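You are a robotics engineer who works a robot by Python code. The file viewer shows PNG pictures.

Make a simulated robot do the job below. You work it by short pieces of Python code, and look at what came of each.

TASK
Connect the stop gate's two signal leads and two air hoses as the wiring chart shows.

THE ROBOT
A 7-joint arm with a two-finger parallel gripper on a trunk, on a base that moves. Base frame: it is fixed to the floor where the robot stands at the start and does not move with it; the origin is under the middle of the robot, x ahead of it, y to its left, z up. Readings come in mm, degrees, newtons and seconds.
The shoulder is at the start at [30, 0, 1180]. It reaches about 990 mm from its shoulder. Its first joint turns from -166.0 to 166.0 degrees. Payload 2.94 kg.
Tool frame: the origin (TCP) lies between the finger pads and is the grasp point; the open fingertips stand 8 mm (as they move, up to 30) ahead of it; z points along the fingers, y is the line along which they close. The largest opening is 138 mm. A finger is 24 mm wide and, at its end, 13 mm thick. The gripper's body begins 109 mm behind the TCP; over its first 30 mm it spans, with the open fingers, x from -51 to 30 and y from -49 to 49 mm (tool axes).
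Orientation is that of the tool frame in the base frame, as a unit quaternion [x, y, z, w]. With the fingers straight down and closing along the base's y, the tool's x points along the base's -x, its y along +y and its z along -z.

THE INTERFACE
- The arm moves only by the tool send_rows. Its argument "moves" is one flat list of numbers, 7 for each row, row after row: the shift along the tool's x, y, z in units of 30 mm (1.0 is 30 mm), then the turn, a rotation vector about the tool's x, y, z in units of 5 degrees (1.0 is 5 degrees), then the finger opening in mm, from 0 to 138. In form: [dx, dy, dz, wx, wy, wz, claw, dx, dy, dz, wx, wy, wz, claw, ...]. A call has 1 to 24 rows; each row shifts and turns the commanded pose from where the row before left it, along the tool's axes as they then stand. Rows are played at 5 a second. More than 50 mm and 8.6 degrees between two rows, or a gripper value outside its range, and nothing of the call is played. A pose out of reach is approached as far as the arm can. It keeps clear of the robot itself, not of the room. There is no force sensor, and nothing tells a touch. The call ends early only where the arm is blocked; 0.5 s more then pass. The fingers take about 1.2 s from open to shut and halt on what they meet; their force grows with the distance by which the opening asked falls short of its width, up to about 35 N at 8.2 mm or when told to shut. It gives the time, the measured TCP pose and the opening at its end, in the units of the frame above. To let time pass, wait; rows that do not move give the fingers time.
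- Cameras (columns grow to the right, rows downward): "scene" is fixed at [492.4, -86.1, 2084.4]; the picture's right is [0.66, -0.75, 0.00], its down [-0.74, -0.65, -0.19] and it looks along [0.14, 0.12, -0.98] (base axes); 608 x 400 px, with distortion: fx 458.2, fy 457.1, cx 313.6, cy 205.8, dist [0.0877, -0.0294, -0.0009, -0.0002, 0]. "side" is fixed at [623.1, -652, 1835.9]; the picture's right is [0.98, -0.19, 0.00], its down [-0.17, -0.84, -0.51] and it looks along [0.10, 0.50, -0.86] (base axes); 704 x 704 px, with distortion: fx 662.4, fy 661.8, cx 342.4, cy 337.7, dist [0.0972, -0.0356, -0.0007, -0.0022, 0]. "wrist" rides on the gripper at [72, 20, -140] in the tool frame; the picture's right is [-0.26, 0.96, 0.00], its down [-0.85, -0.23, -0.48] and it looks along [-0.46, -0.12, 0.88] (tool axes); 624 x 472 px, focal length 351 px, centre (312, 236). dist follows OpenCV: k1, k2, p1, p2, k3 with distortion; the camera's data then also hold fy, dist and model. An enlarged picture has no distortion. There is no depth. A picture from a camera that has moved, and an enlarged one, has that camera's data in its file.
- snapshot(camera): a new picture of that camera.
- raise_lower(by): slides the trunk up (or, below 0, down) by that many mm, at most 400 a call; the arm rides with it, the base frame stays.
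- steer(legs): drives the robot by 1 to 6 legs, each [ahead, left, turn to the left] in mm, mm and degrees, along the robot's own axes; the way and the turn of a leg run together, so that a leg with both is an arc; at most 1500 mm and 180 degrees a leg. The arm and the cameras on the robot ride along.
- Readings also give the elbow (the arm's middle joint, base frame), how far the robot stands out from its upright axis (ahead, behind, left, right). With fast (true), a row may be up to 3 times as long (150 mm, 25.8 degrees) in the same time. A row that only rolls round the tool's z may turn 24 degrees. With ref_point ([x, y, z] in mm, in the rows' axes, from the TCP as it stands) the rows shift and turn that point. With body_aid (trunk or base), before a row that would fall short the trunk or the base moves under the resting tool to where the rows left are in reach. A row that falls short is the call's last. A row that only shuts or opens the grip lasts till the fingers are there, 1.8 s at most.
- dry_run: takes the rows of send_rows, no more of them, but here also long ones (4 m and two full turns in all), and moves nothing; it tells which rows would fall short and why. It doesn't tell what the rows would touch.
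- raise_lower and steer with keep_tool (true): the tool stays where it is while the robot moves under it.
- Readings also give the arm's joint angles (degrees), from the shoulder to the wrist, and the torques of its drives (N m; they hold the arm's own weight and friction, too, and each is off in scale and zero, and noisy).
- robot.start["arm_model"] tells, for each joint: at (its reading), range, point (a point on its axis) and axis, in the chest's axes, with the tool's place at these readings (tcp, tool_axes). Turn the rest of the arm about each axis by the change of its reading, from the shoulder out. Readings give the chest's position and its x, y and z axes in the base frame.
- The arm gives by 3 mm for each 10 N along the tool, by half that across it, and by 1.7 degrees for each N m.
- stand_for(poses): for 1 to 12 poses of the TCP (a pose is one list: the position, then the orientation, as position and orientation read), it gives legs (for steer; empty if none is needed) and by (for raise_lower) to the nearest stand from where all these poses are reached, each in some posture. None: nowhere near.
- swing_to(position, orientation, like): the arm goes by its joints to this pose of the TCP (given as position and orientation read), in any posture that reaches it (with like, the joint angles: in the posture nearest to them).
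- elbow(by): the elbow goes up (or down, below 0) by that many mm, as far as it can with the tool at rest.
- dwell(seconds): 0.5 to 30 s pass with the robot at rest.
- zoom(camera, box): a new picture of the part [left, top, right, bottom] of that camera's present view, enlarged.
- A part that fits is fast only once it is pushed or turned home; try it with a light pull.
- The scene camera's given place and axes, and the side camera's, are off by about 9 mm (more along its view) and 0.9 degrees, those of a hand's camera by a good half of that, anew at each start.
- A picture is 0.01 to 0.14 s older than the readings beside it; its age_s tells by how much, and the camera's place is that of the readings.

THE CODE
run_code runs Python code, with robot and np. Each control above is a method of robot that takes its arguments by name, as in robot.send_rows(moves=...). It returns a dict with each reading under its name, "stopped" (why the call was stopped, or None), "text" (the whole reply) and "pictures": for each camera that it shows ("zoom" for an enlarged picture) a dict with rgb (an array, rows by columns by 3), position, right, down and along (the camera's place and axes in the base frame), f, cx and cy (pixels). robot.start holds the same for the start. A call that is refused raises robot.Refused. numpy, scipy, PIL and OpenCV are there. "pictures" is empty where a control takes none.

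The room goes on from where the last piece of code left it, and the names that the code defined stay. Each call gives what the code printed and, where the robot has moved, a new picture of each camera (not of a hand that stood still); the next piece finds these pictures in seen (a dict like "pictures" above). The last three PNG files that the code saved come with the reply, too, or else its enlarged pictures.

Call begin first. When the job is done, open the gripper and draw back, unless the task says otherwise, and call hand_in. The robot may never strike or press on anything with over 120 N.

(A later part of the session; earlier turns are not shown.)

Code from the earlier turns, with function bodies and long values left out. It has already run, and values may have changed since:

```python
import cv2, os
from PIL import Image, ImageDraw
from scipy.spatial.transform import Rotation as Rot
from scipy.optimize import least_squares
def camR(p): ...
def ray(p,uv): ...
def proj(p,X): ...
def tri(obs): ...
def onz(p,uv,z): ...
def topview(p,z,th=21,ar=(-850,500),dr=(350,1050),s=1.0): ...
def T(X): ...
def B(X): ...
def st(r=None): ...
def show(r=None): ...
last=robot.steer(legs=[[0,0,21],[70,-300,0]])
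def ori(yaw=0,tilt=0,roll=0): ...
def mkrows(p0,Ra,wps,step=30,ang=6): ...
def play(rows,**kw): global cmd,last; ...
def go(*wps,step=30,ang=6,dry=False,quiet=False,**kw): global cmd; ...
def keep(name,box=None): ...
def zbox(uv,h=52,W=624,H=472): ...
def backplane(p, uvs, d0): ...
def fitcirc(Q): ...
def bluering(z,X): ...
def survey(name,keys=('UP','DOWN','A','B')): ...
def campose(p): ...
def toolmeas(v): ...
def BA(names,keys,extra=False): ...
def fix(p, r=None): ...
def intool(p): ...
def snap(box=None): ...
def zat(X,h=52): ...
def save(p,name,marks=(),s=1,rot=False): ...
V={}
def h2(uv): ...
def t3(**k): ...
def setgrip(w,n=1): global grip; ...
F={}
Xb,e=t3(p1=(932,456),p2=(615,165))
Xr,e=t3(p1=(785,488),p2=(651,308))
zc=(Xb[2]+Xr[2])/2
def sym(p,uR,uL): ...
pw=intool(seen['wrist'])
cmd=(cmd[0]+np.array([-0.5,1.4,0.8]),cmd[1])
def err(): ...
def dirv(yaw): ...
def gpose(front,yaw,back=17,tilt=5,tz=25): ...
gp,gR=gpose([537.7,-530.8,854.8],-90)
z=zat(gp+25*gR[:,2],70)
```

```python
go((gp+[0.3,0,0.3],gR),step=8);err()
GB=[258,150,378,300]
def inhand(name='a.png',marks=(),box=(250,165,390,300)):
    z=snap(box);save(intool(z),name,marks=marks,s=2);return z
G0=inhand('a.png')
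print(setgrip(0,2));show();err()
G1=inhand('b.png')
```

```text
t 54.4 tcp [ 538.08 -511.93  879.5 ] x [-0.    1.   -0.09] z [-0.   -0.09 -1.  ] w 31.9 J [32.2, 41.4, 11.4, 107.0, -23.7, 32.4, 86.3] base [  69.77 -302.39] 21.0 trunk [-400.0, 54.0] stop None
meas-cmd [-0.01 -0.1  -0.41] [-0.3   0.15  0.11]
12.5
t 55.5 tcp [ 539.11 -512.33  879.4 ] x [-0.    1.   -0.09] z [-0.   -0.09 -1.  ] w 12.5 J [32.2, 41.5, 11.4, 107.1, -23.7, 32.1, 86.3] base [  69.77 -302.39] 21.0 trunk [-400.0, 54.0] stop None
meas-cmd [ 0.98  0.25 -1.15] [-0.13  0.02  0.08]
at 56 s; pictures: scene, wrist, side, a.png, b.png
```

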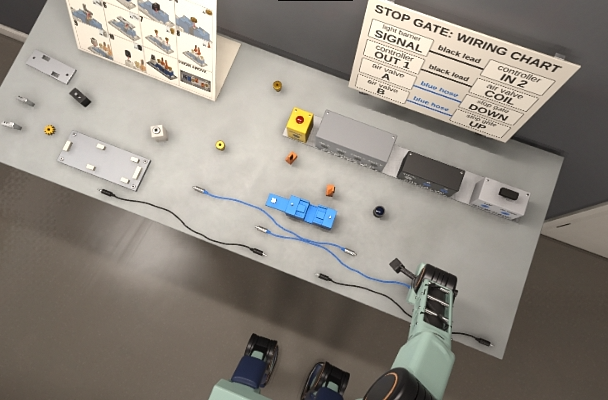

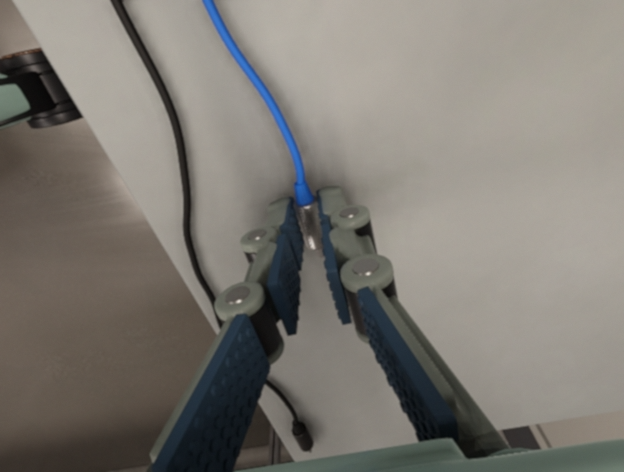

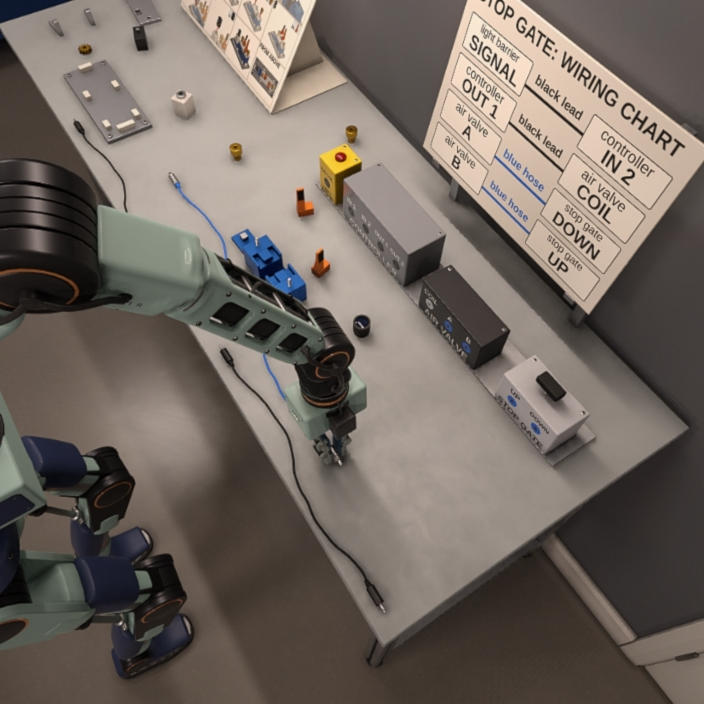

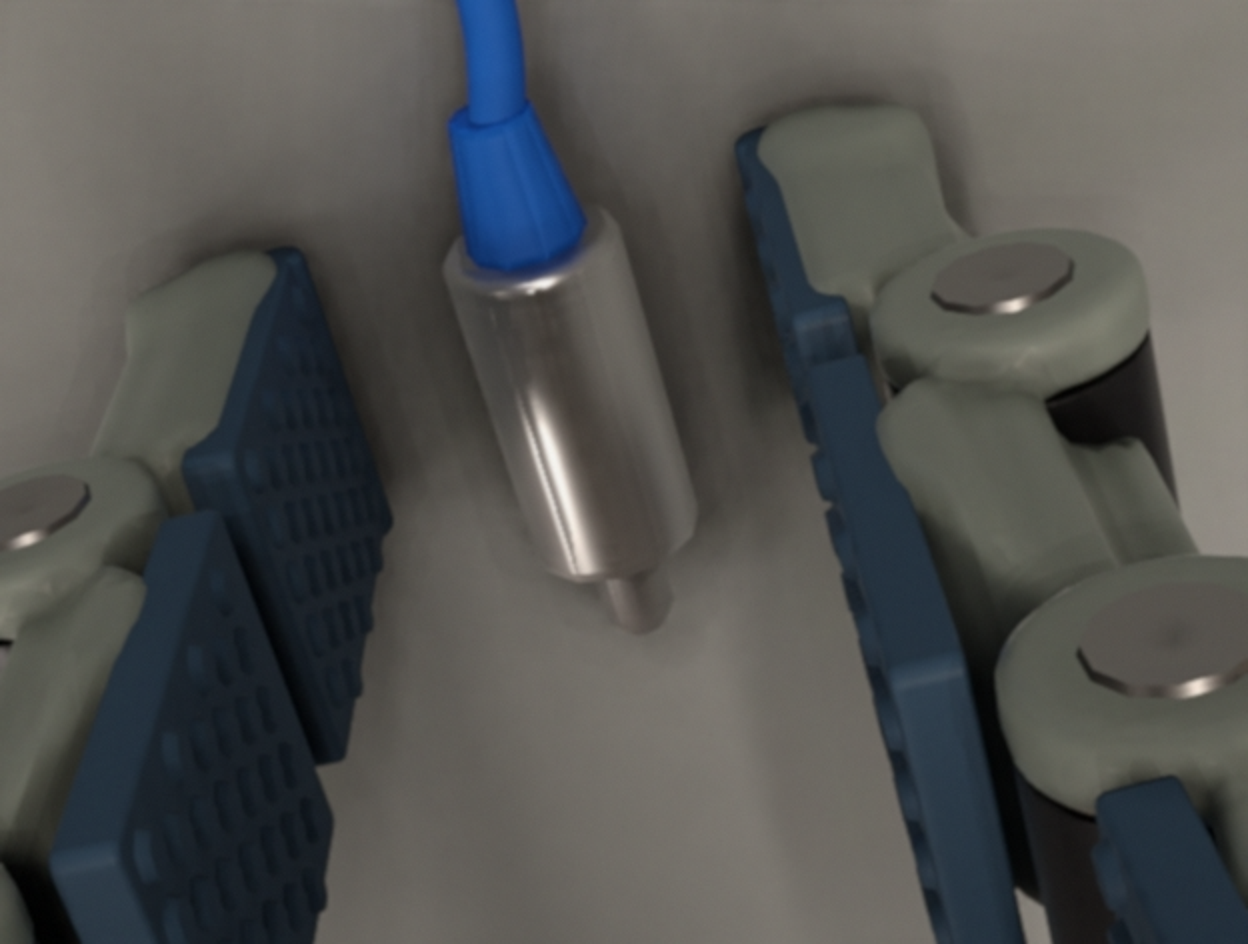

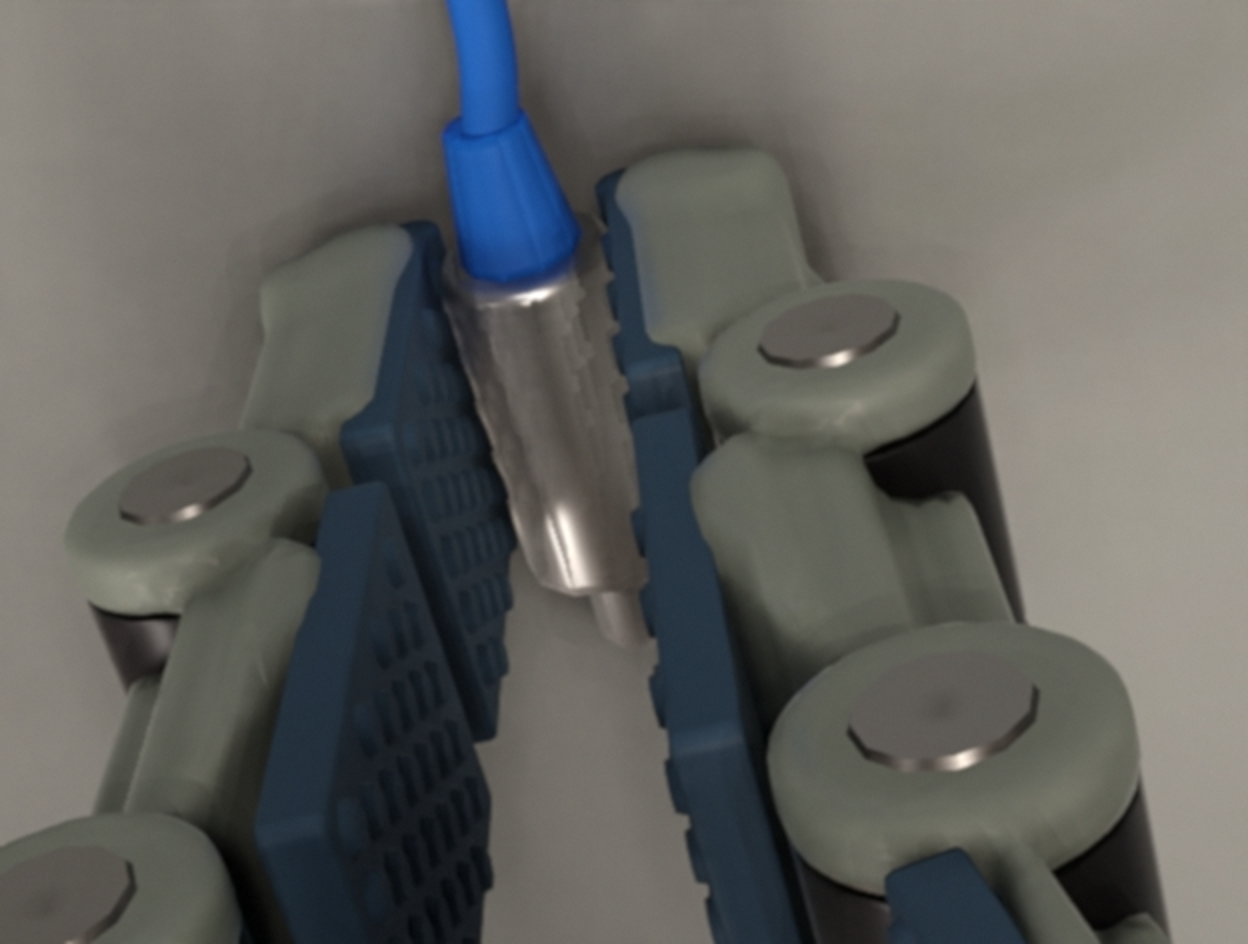

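```python
go((gp+[0,-10,40],gR),step=12)
G2=inhand('a.png')
go(([540,-770,925],gR),step=18)
```

```text
t 56.8 tcp [ 536.15 -523.08  919.9 ] x [-0.    1.   -0.09] z [-0.   -0.09 -1.  ] w 0.2 J [34.6, 37.1, 13.1, 106.6, -21.3, 36.8, 82.8] base [  69.77 -302.39] 21.0 trunk [-400.0, 54.0] stop None
t 60.0 tcp [ 539.21 -770.73  924.3 ] x [-0.    1.   -0.09] z [-0.   -0.09 -1.  ] w 0.2 J [53.7, 56.2, 15.2, 67.8, -19.8, 55.0, 55.5] base [  69.77 -302.39] 21.0 trunk [-400.0, 54.0] stop None
at 60 s; pictures: scene, wrist, side, a.png
```

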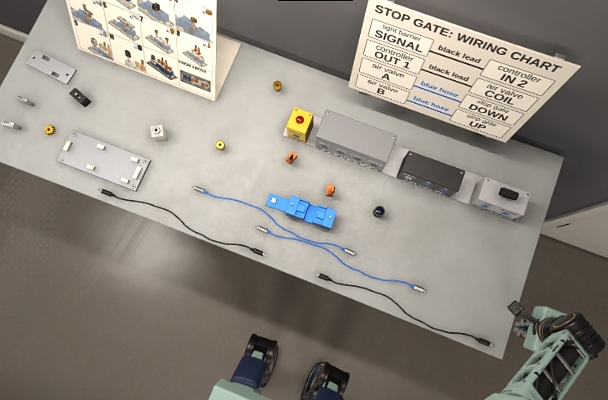

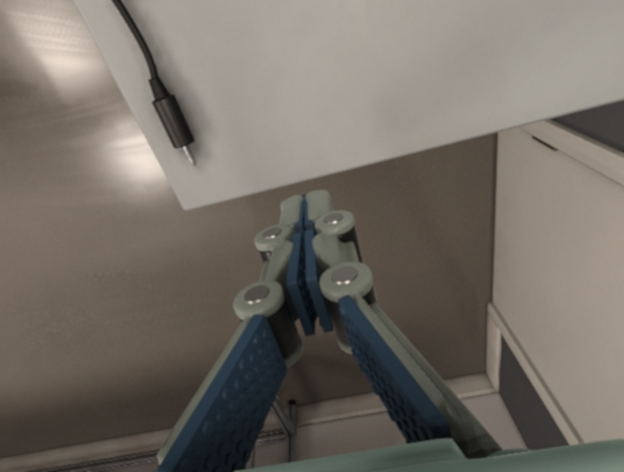

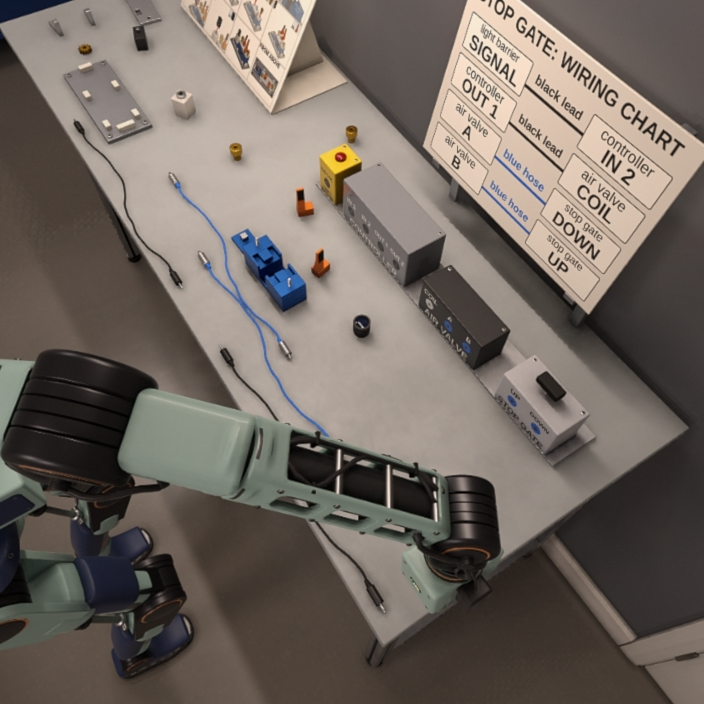

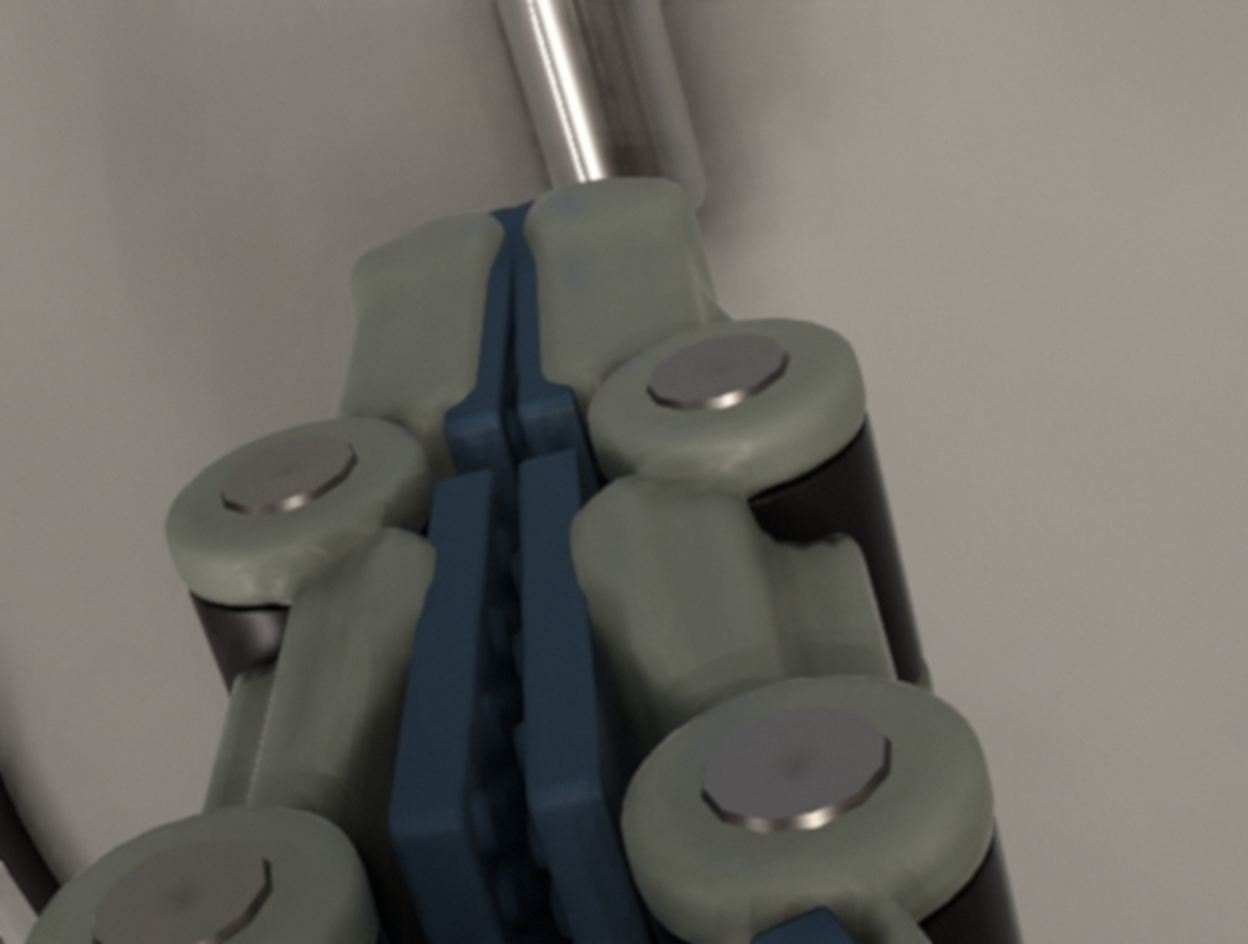

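```python
setgrip(32)
go((gp+[0,-5,25],ori(-90,0)))
z=zat([538,-520,854.8],70);save(z,'a.png',s=2);V['q']=z
```

```text
t 62.9 tcp [ 536.66 -518.14  905.6 ] x [ 0.  1. -0.] z [-0. -0. -1.] w 32.1 J [39.2, 40.0, 16.7, 104.7, -18.0, 38.0, 78.3] base [  69.77 -302.39] 21.0 trunk [-400.0, 54.0] stop None
at 63 s; pictures: scene, wrist, side, a.png
```

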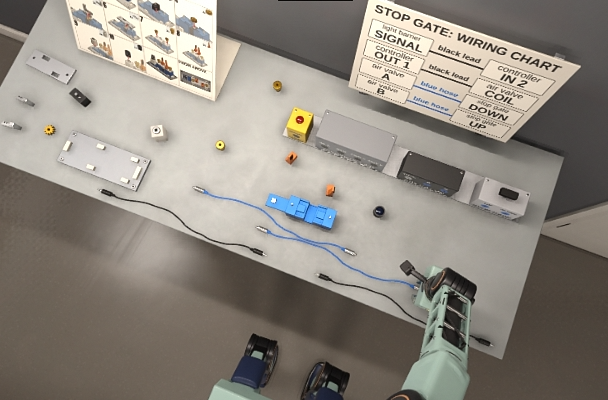

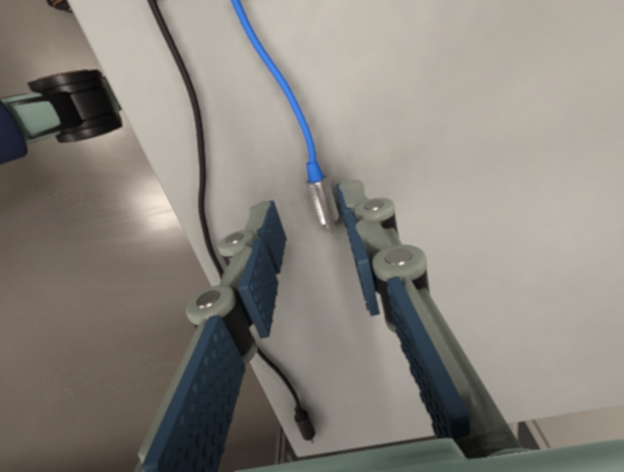

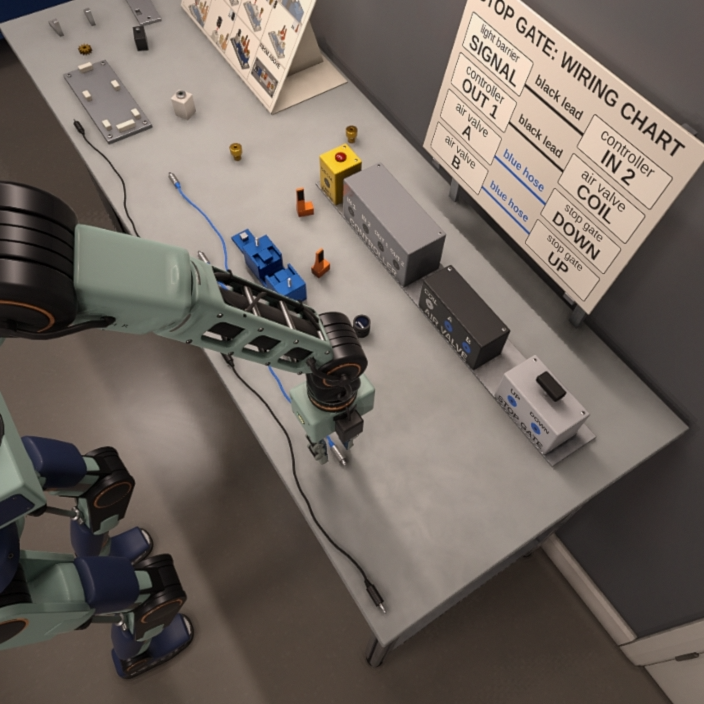

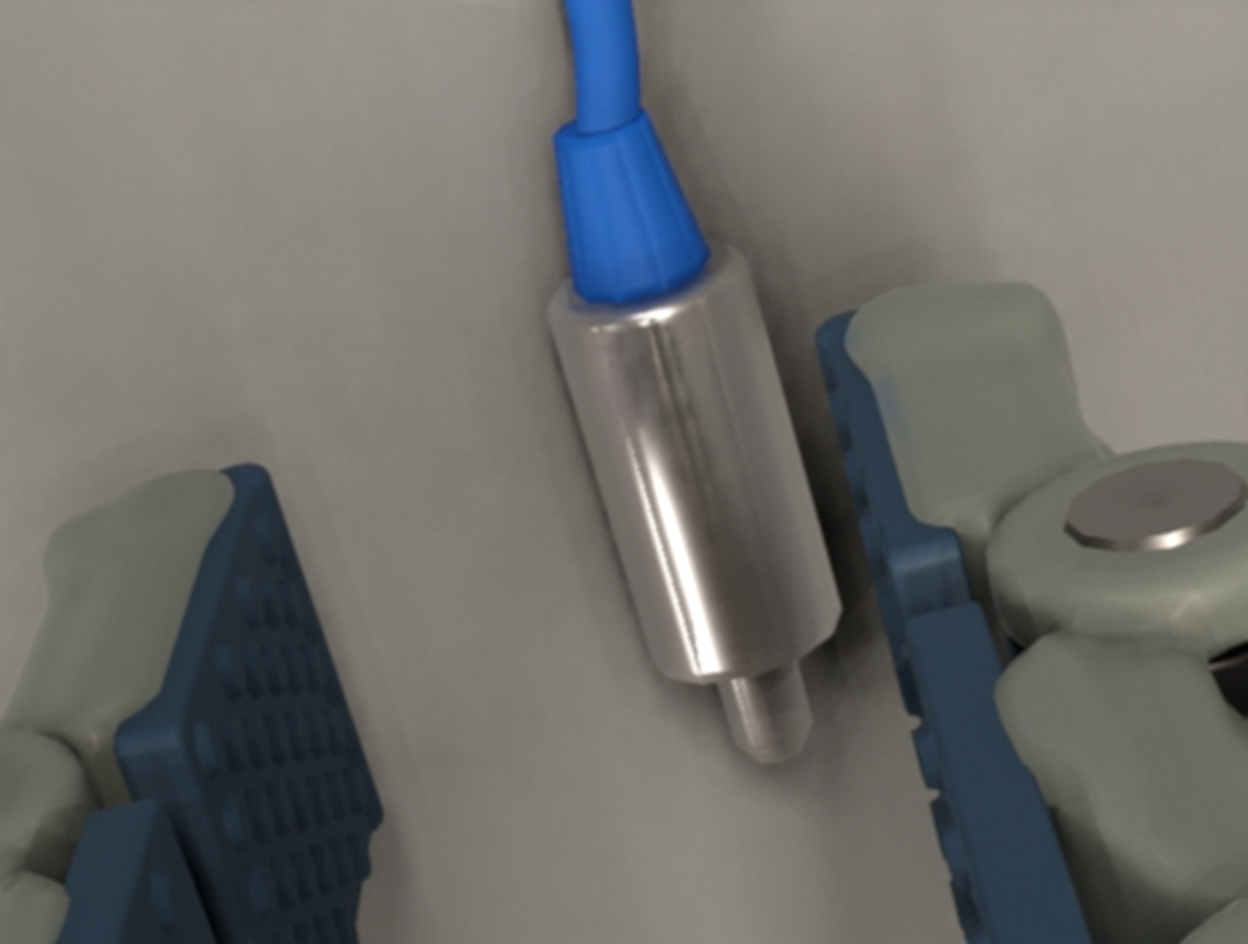

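```python
def plug_from(z,rear,front,zc=854.8,L=27):
    r=onz(z,h2(rear),zc);f=onz(z,h2(front),zc);v=f-r;yaw=np.degrees(np.arctan2(v[1],v[0]))
    print('rear',r,'front',f,'len',np.linalg.norm(v).round(1),'yaw',yaw.round(1));return f,yaw
fr,yw=plug_from(V['q'],(642,277),(749,637))
gp,gR=gpose(fr,yw,tilt=0);print(gp)
go((gp+[0,0,15],gR),(gp+[0,0,3],gR),step=8)
def track(a,b,roi):
    x0,y0,x1,y1=roi
    g=lambda p:cv2.GaussianBlur(p['rgb'][...,2].astype(np.float32)-p['rgb'][...,0],(0,0),1)
    A=g(a)[y0:y1,x0:x1];r=cv2.matchTemplate(g(b),A,cv2.TM_CCOEFF_NORMED)
    y,x=np.unravel_index(r.argmax(),r.shape)
    dx=0.5*(r[y,x-1]-r[y,x+1])/(r[y,x-1]-2*r[y,x]+r[y,x+1]);dy=0.5*(r[y-1,x]-r[y+1,x])/(r[y-1,x]-2*r[y,x]+r[y+1,x])
    return np.array([x+dx-x0,y+dy-y0])
bx=(250,150,390,285)
z0=snap(bx);save(z0,'a.png',s=2)
u=proj(z0,fr-32*dirv(yw))[0].astype(int);roi=(u[0]-50,max(u[1]-55,8),u[0]+50,u[1]+50)
for dz in (2,1,0,-1,-2,-3,-4):
    go((gp+[0,0,dz],gR),quiet=True);z1=snap(bx)
    print(dz,round(cmd[0][2],1),z1['tool'][0],track(z0,z1,roi),last['joint torques'],last['gripper_width'])
save(z1,'b.png',s=2)
```

```text
rear [ 542.48 -507.31  854.8 ] front [ 543.01 -533.73  854.8 ] len 26.4 yaw -88.9
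[ 542.67 -516.73  879.8 ]
t 64.1 tcp [ 541.87 -517.14  880.5 ] x [-0.01  1.   -0.  ] z [-0.01 -0.   -1.  ] w 32.1 J [38.1, 43.5, 15.7, 103.3, -18.9, 36.0, 78.1] base [  69.77 -302.39] 21.0 trunk [-400.0, 54.0] stop None
2 881.8 [ 543.68 -516.13  879.49] [-6.87  6.01] [-0.4, -11.84, 1.73, -4.58, -0.04, 0.01, 0.05] 32.1
1 880.8 [ 543.62 -516.04  879.06] [-6.32  7.6 ] [0.11, -11.75, 1.81, -4.39, 0.03, -0.12, -0.06] 32.1
0 879.8 [ 543.62 -516.31  878.81] [-5.97  7.16] [1.11, -11.38, 1.37, -3.66, -0.12, 0.18, -0.05] 32.1
-1 878.8 [ 543.52 -516.34  878.77] [-4.6   6.59] [-0.51, -9.88, 1.19, -3.69, -0.13, 0.07, 0.07] 32.1
-2 877.8 [ 543.56 -516.35  878.77] [-4.61  6.63] [0.28, -10.45, 1.38, -3.51, -0.12, 0.03, -0.01] 32.1
-3 876.8 [ 542.83 -516.65  879.42] [-4.65  6.79] [-0.41, -8.54, 0.82, -3.23, -0.16, -0.26, 0.01] 32.1
-4 875.8 [ 542.76 -516.64  879.42] [-4.7  6.8] [0.19, -9.08, 1.23, -3.21, -0.15, -0.17, 0.01] 32.1
at 67 s; pictures: scene, wrist, side, a.png, b.png
```

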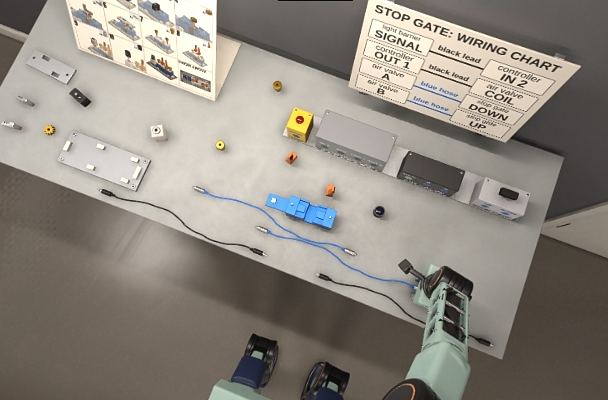

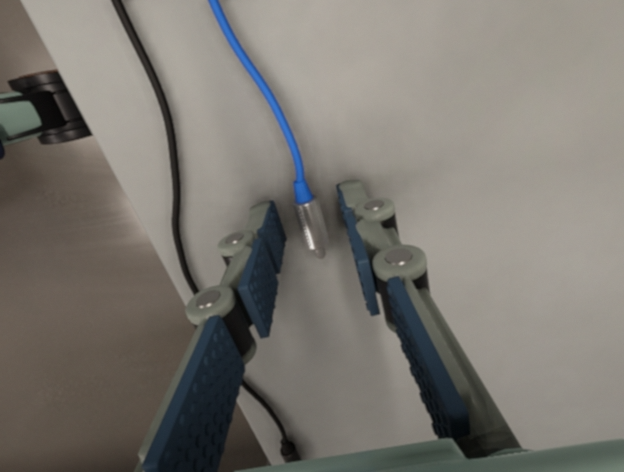

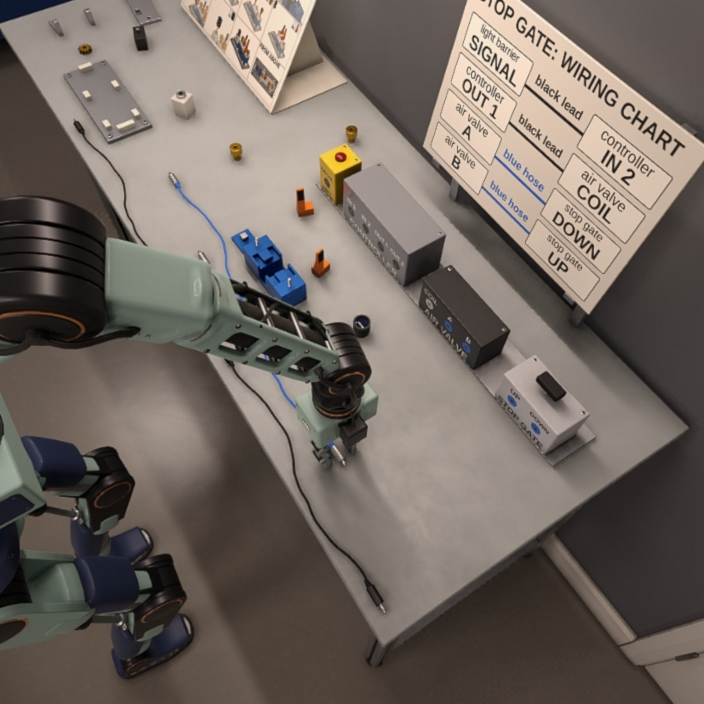

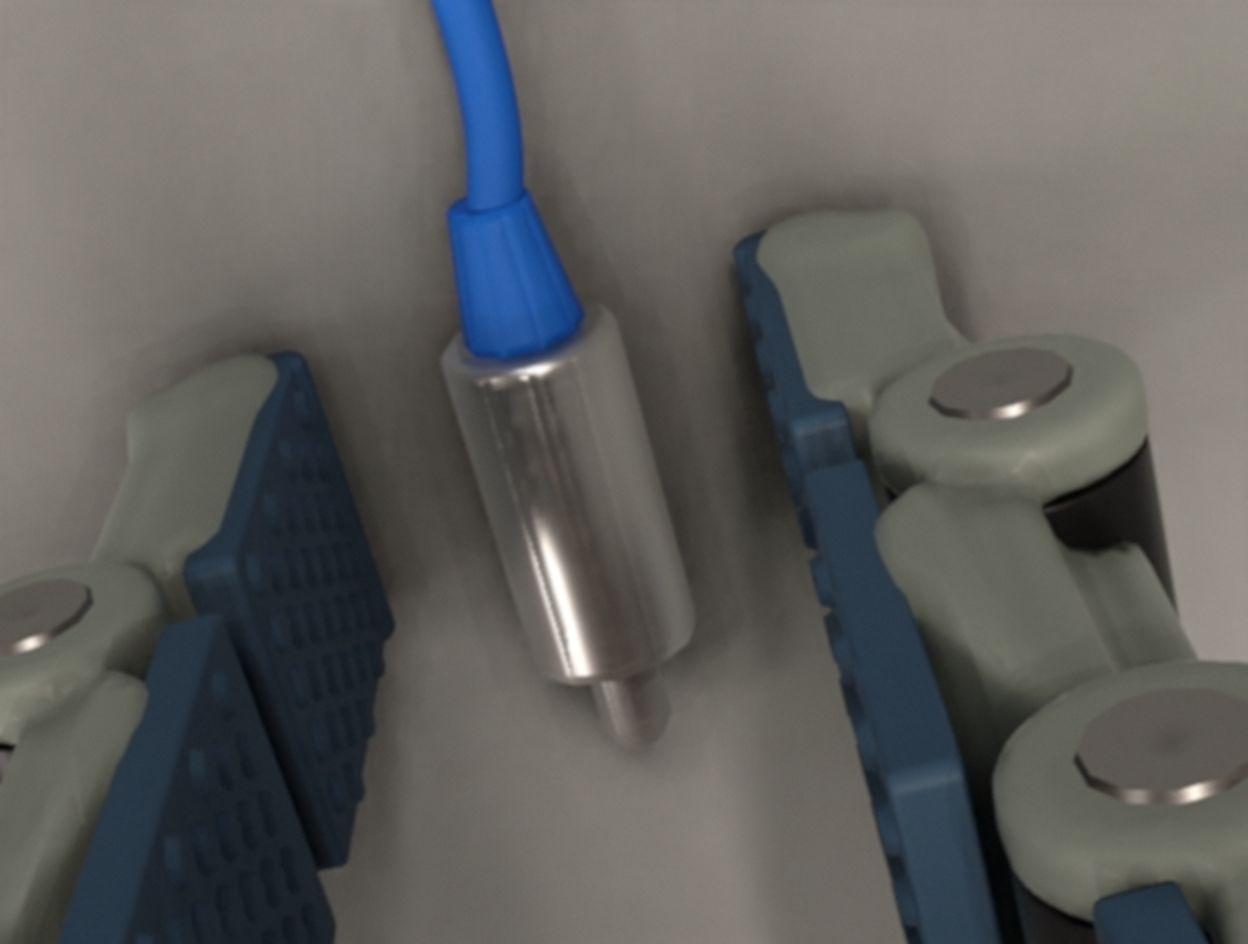

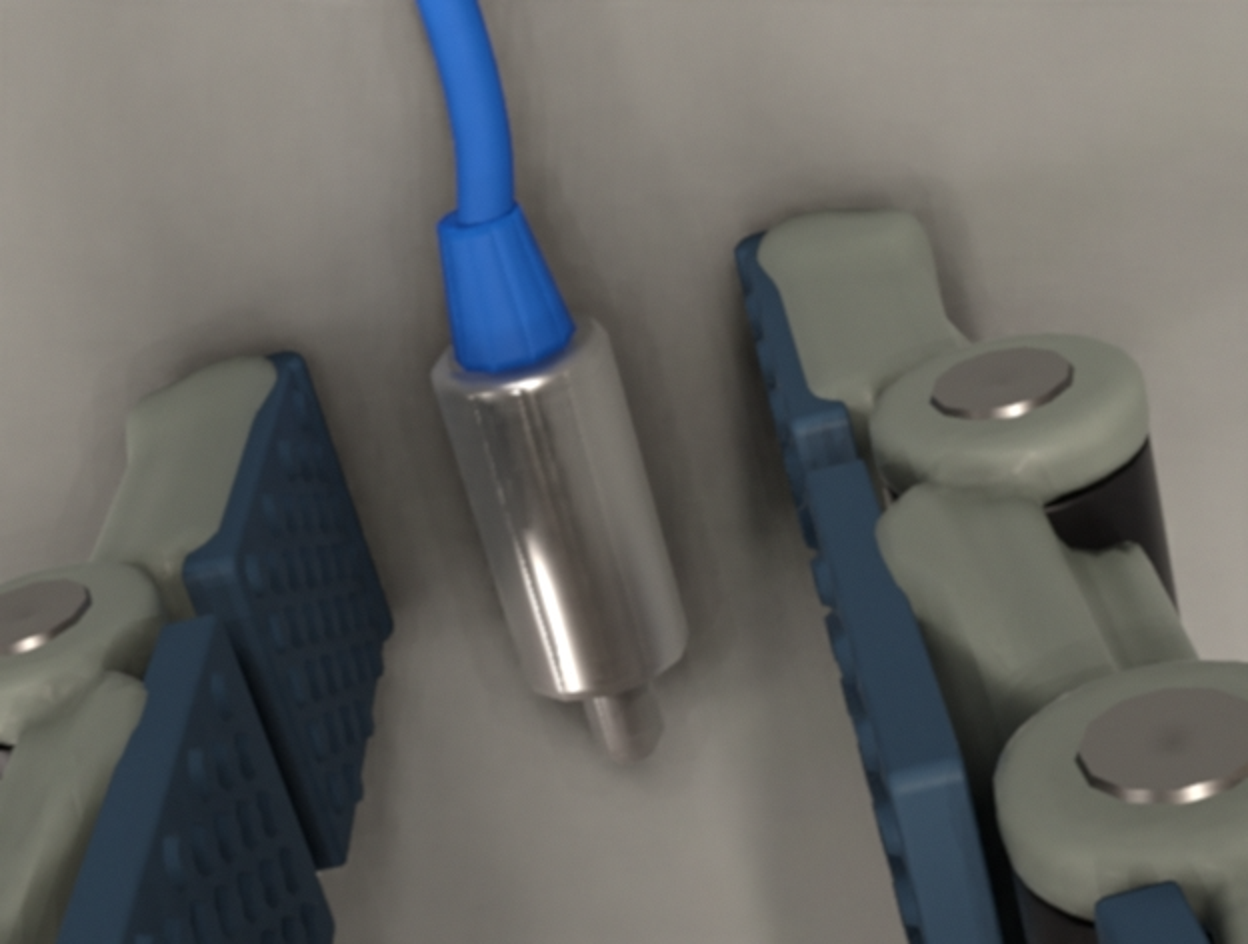

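```python
go((gp+[-0.5,0,1.5],gR));err()
print(setgrip(9,4));err()
def tile(ps,name,cols=2):
    ims=[p['rgb'] if isinstance(p,dict) else p for p in ps]
    while len(ims)%cols: ims.append(np.zeros_like(ims[0]))
    Image.fromarray(np.vstack([np.hstack(ims[i:i+cols]) for i in range(0,len(ims),cols)])).save(name)
bx=(250,170,370,260)
ims=[snap(bx)]
for dz in (4,8,15):
    go((gp+[-0.5,0,dz],gR),step=4);ims.append(snap(bx))
tile(ims,'a.png')
```

```text
t 67.3 tcp [ 541.79 -516.78  880.9 ] x [-0.01  1.   -0.  ] z [-0.01 -0.   -1.  ] w 32.1 J [38.0, 43.4, 15.6, 103.6, -18.7, 35.8, 78.0] base [  69.86 -302.42] 21.0 trunk [-400.0, 54.0] stop None
meas-cmd [-1.11  0.31 -0.58] [-0.2   0.24 -0.34]
13.1
meas-cmd [ 0.3  -0.11 -0.15] [-0.18  0.24  0.16]
t 68.9 tcp [ 542.15 -517.24  883.3 ] x [-0.02  1.   -0.  ] z [-0.01 -0.   -1.  ] w 13.1 J [38.1, 43.2, 15.7, 103.4, -18.7, 36.2, 77.5] base [  69.77 -302.39] 21.0 trunk [-400.0, 54.0] stop None
t 69.4 tcp [ 542.33 -516.78  886.9 ] x [-0.02  1.   -0.  ] z [-0. -0. -1.] w 13.1 J [38.2, 42.8, 15.8, 103.5, -18.6, 36.5, 77.4] base [  69.77 -302.39] 21.0 trunk [-400.0, 54.0] stop None
t 70.2 tcp [ 542.15 -517.24  894.4 ] x [-0.02  1.   -0.  ] z [-0. -0. -1.] w 13.1 J [39.5, 42.1, 17.5, 103.5, -19.7, 37.6, 78.3] base [  69.77 -302.39] 21.0 trunk [-400.0, 54.0] stop None
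at 70 s; pictures: scene, wrist, side, a.png
```

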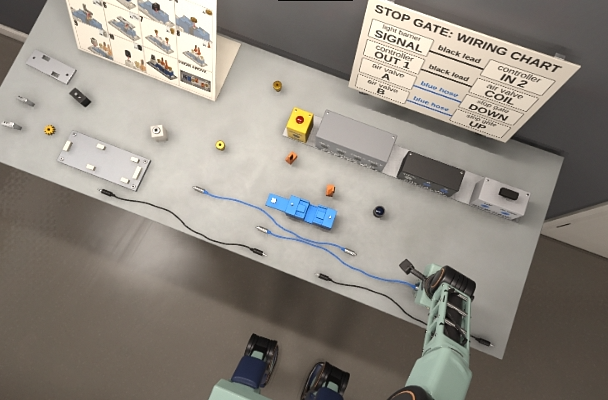

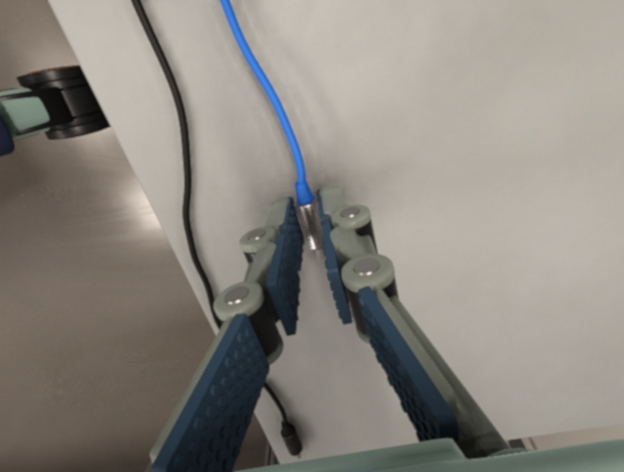

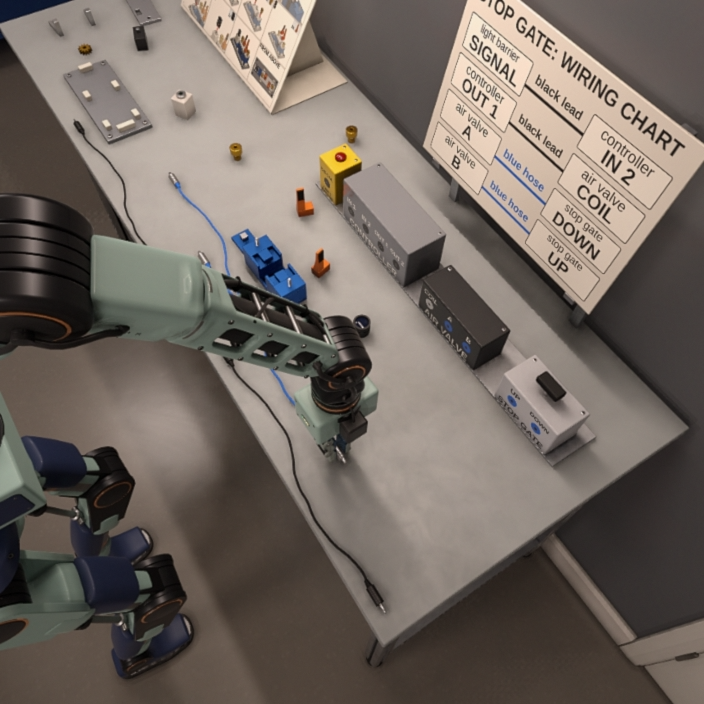

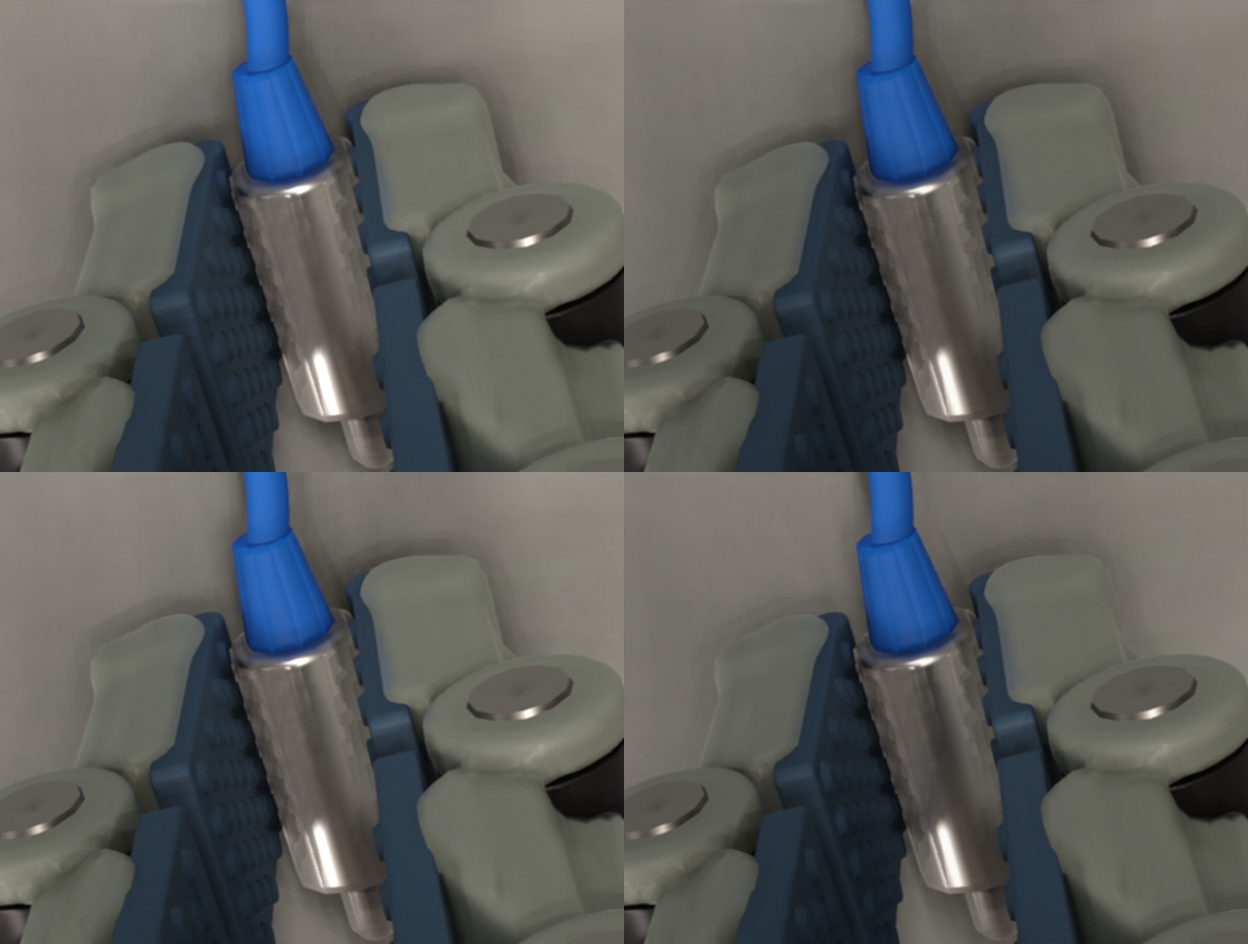

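```python
ref=ims[0]
def held(): 
    z=snap(bx);d=track(ref,z,(215,40,350,200));print('w',last['gripper_width'],'boot shift px',d);return z
go((gp+[0,-15,42],gR),step=8);held()
if last['gripper_width']>11.5:
    go(([542,-640,922],gR),step=14);held()
if last['gripper_width']>11.5:
    go(([545,-770,922],gR),step=14);held()
```

```text
t 71.5 tcp [ 542.32 -532.41  921.  ] x [-0.02  1.   -0.  ] z [-0.01 -0.   -1.  ] w 13.1 J [41.6, 39.8, 18.5, 101.9, -18.2, 41.4, 75.3] base [  69.77 -302.39] 21.0 trunk [-400.0, 54.0] stop None
w 13.1 boot shift px [ 0.44 -0.09]
t 73.4 tcp [ 540.98 -639.98  921.6 ] x [-0.02  1.   -0.  ] z [-0. -0. -1.] w 12.8 J [49.9, 46.9, 18.3, 88.0, -18.2, 48.3, 63.8] base [  69.77 -302.39] 21.0 trunk [-400.0, 54.0] stop None
w 12.8 boot shift px [ 0.06 -0.24]
t 75.9 tcp [ 543.65 -771.15  922.2 ] x [-0.02  1.   -0.  ] z [-0.01 -0.   -1.  ] w 12.8 J [55.5, 60.1, 18.2, 60.7, -18.2, 61.8, 51.3] base [  69.77 -302.39] 21.0 trunk [-400.0, 54.0] stop None
w 12.8 boot shift px [ 0.05 -0.37]
at 76 s; pictures: scene, wrist, side, 158_zoom.png, 160_zoom.png, 162_zoom.png
```

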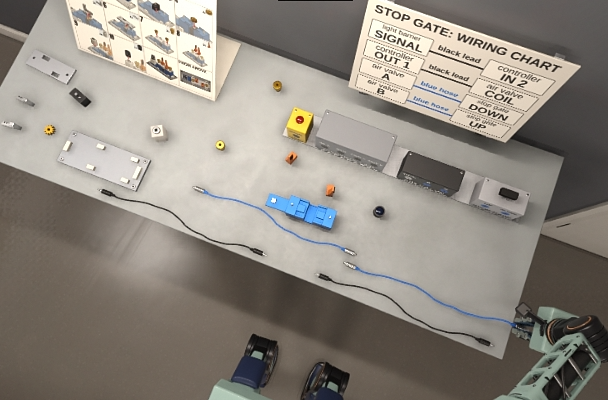

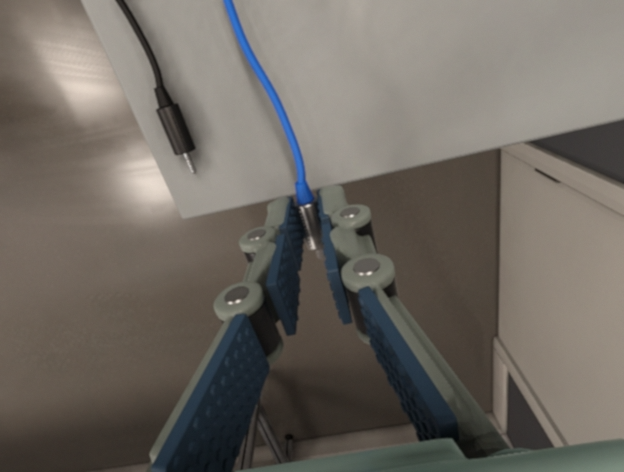

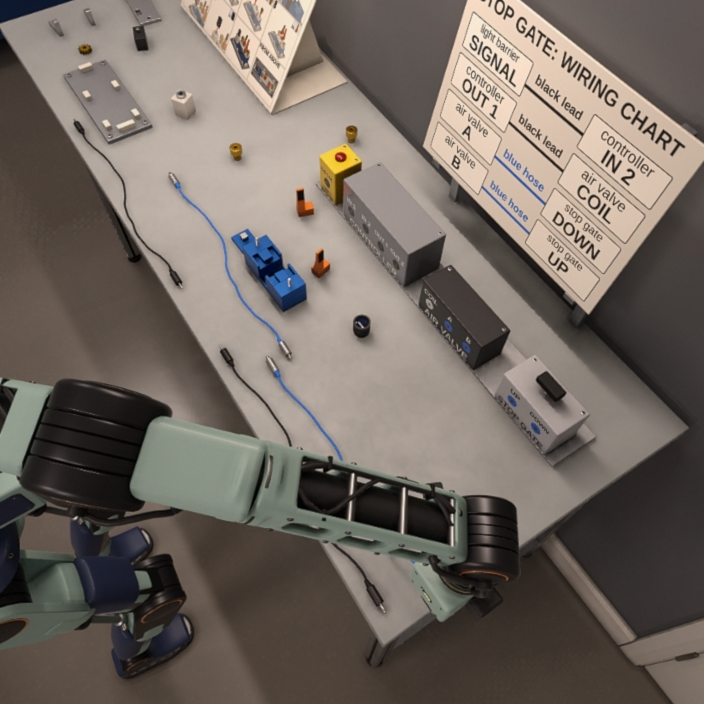

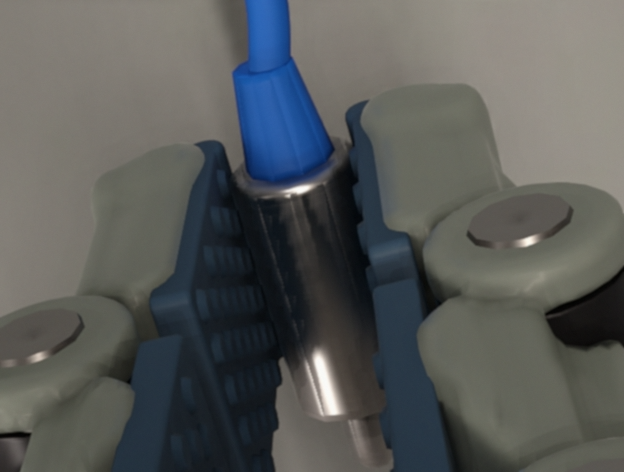

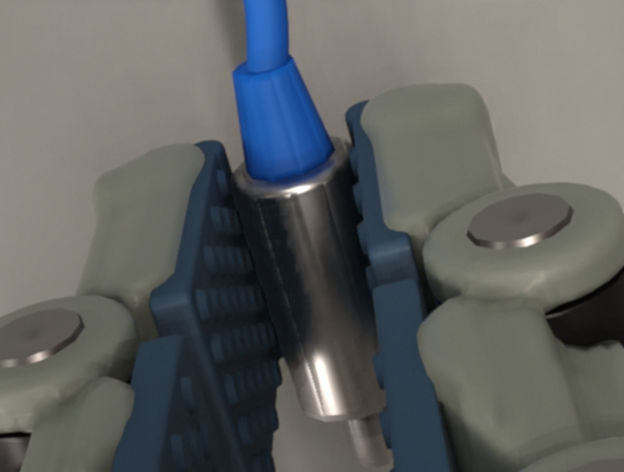

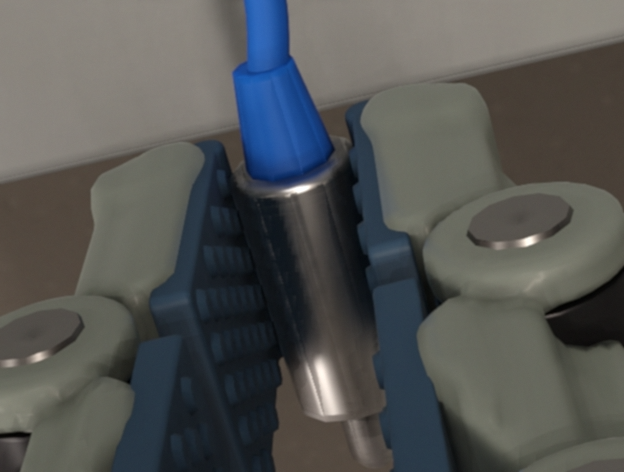

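```python
def resync():
    global cmd
    p=snap();cmd=p['tool'];return cmd
def base_to(d,a,keep=True):
    global last,cmd
    b=T(list(last['robot x, y, heading'][:2])+[0]);h=last['robot x, y, heading'][2]-21
    v=Rot.from_euler('z',-h,degrees=True).apply([d-b[0],a-b[1],0])
    last=robot.steer(legs=[[float(v[0]),float(v[1]),0]],keep_tool=keep);show();resync()
base_to(120,-480)
held()
go(([600,-740,922],ori(-50,0)),([690,-680,922],ori(-10,0)),([740,-658,920],ori(0,0)),step=14,ang=5);err();held()
```

```text
t 80.1 tcp [ 543.62 -768.46  922.4 ] x [-0.02  1.   -0.  ] z [-0.01 -0.   -1.  ] w 12.8 J [50.1, 38.6, 17.6, 104.0, -17.3, 40.2, 65.8] base [ 122.8  -475.92] 20.8 trunk [-400.0, 54.0] stop None
w 12.8 boot shift px [ 0.03 -0.49]
t 84.8 tcp [ 739.8  -657.81  917.7 ] x [-1.  0.  0.] z [-0.  0. -1.] w 13.5 J [36.8, 59.3, 35.8, 71.3, -35.2, 60.3, 2.8] base [ 122.8  -475.92] 20.8 trunk [-400.0, 54.0] stop None
meas-cmd [-0.71 -0.25 -2.28] [ 0.12  0.02 -0.15]
w 13.5 boot shift px [ 1.99 -2.04]
at 85 s; pictures: scene, wrist, side, 166_zoom.png, 169_zoom.png
```

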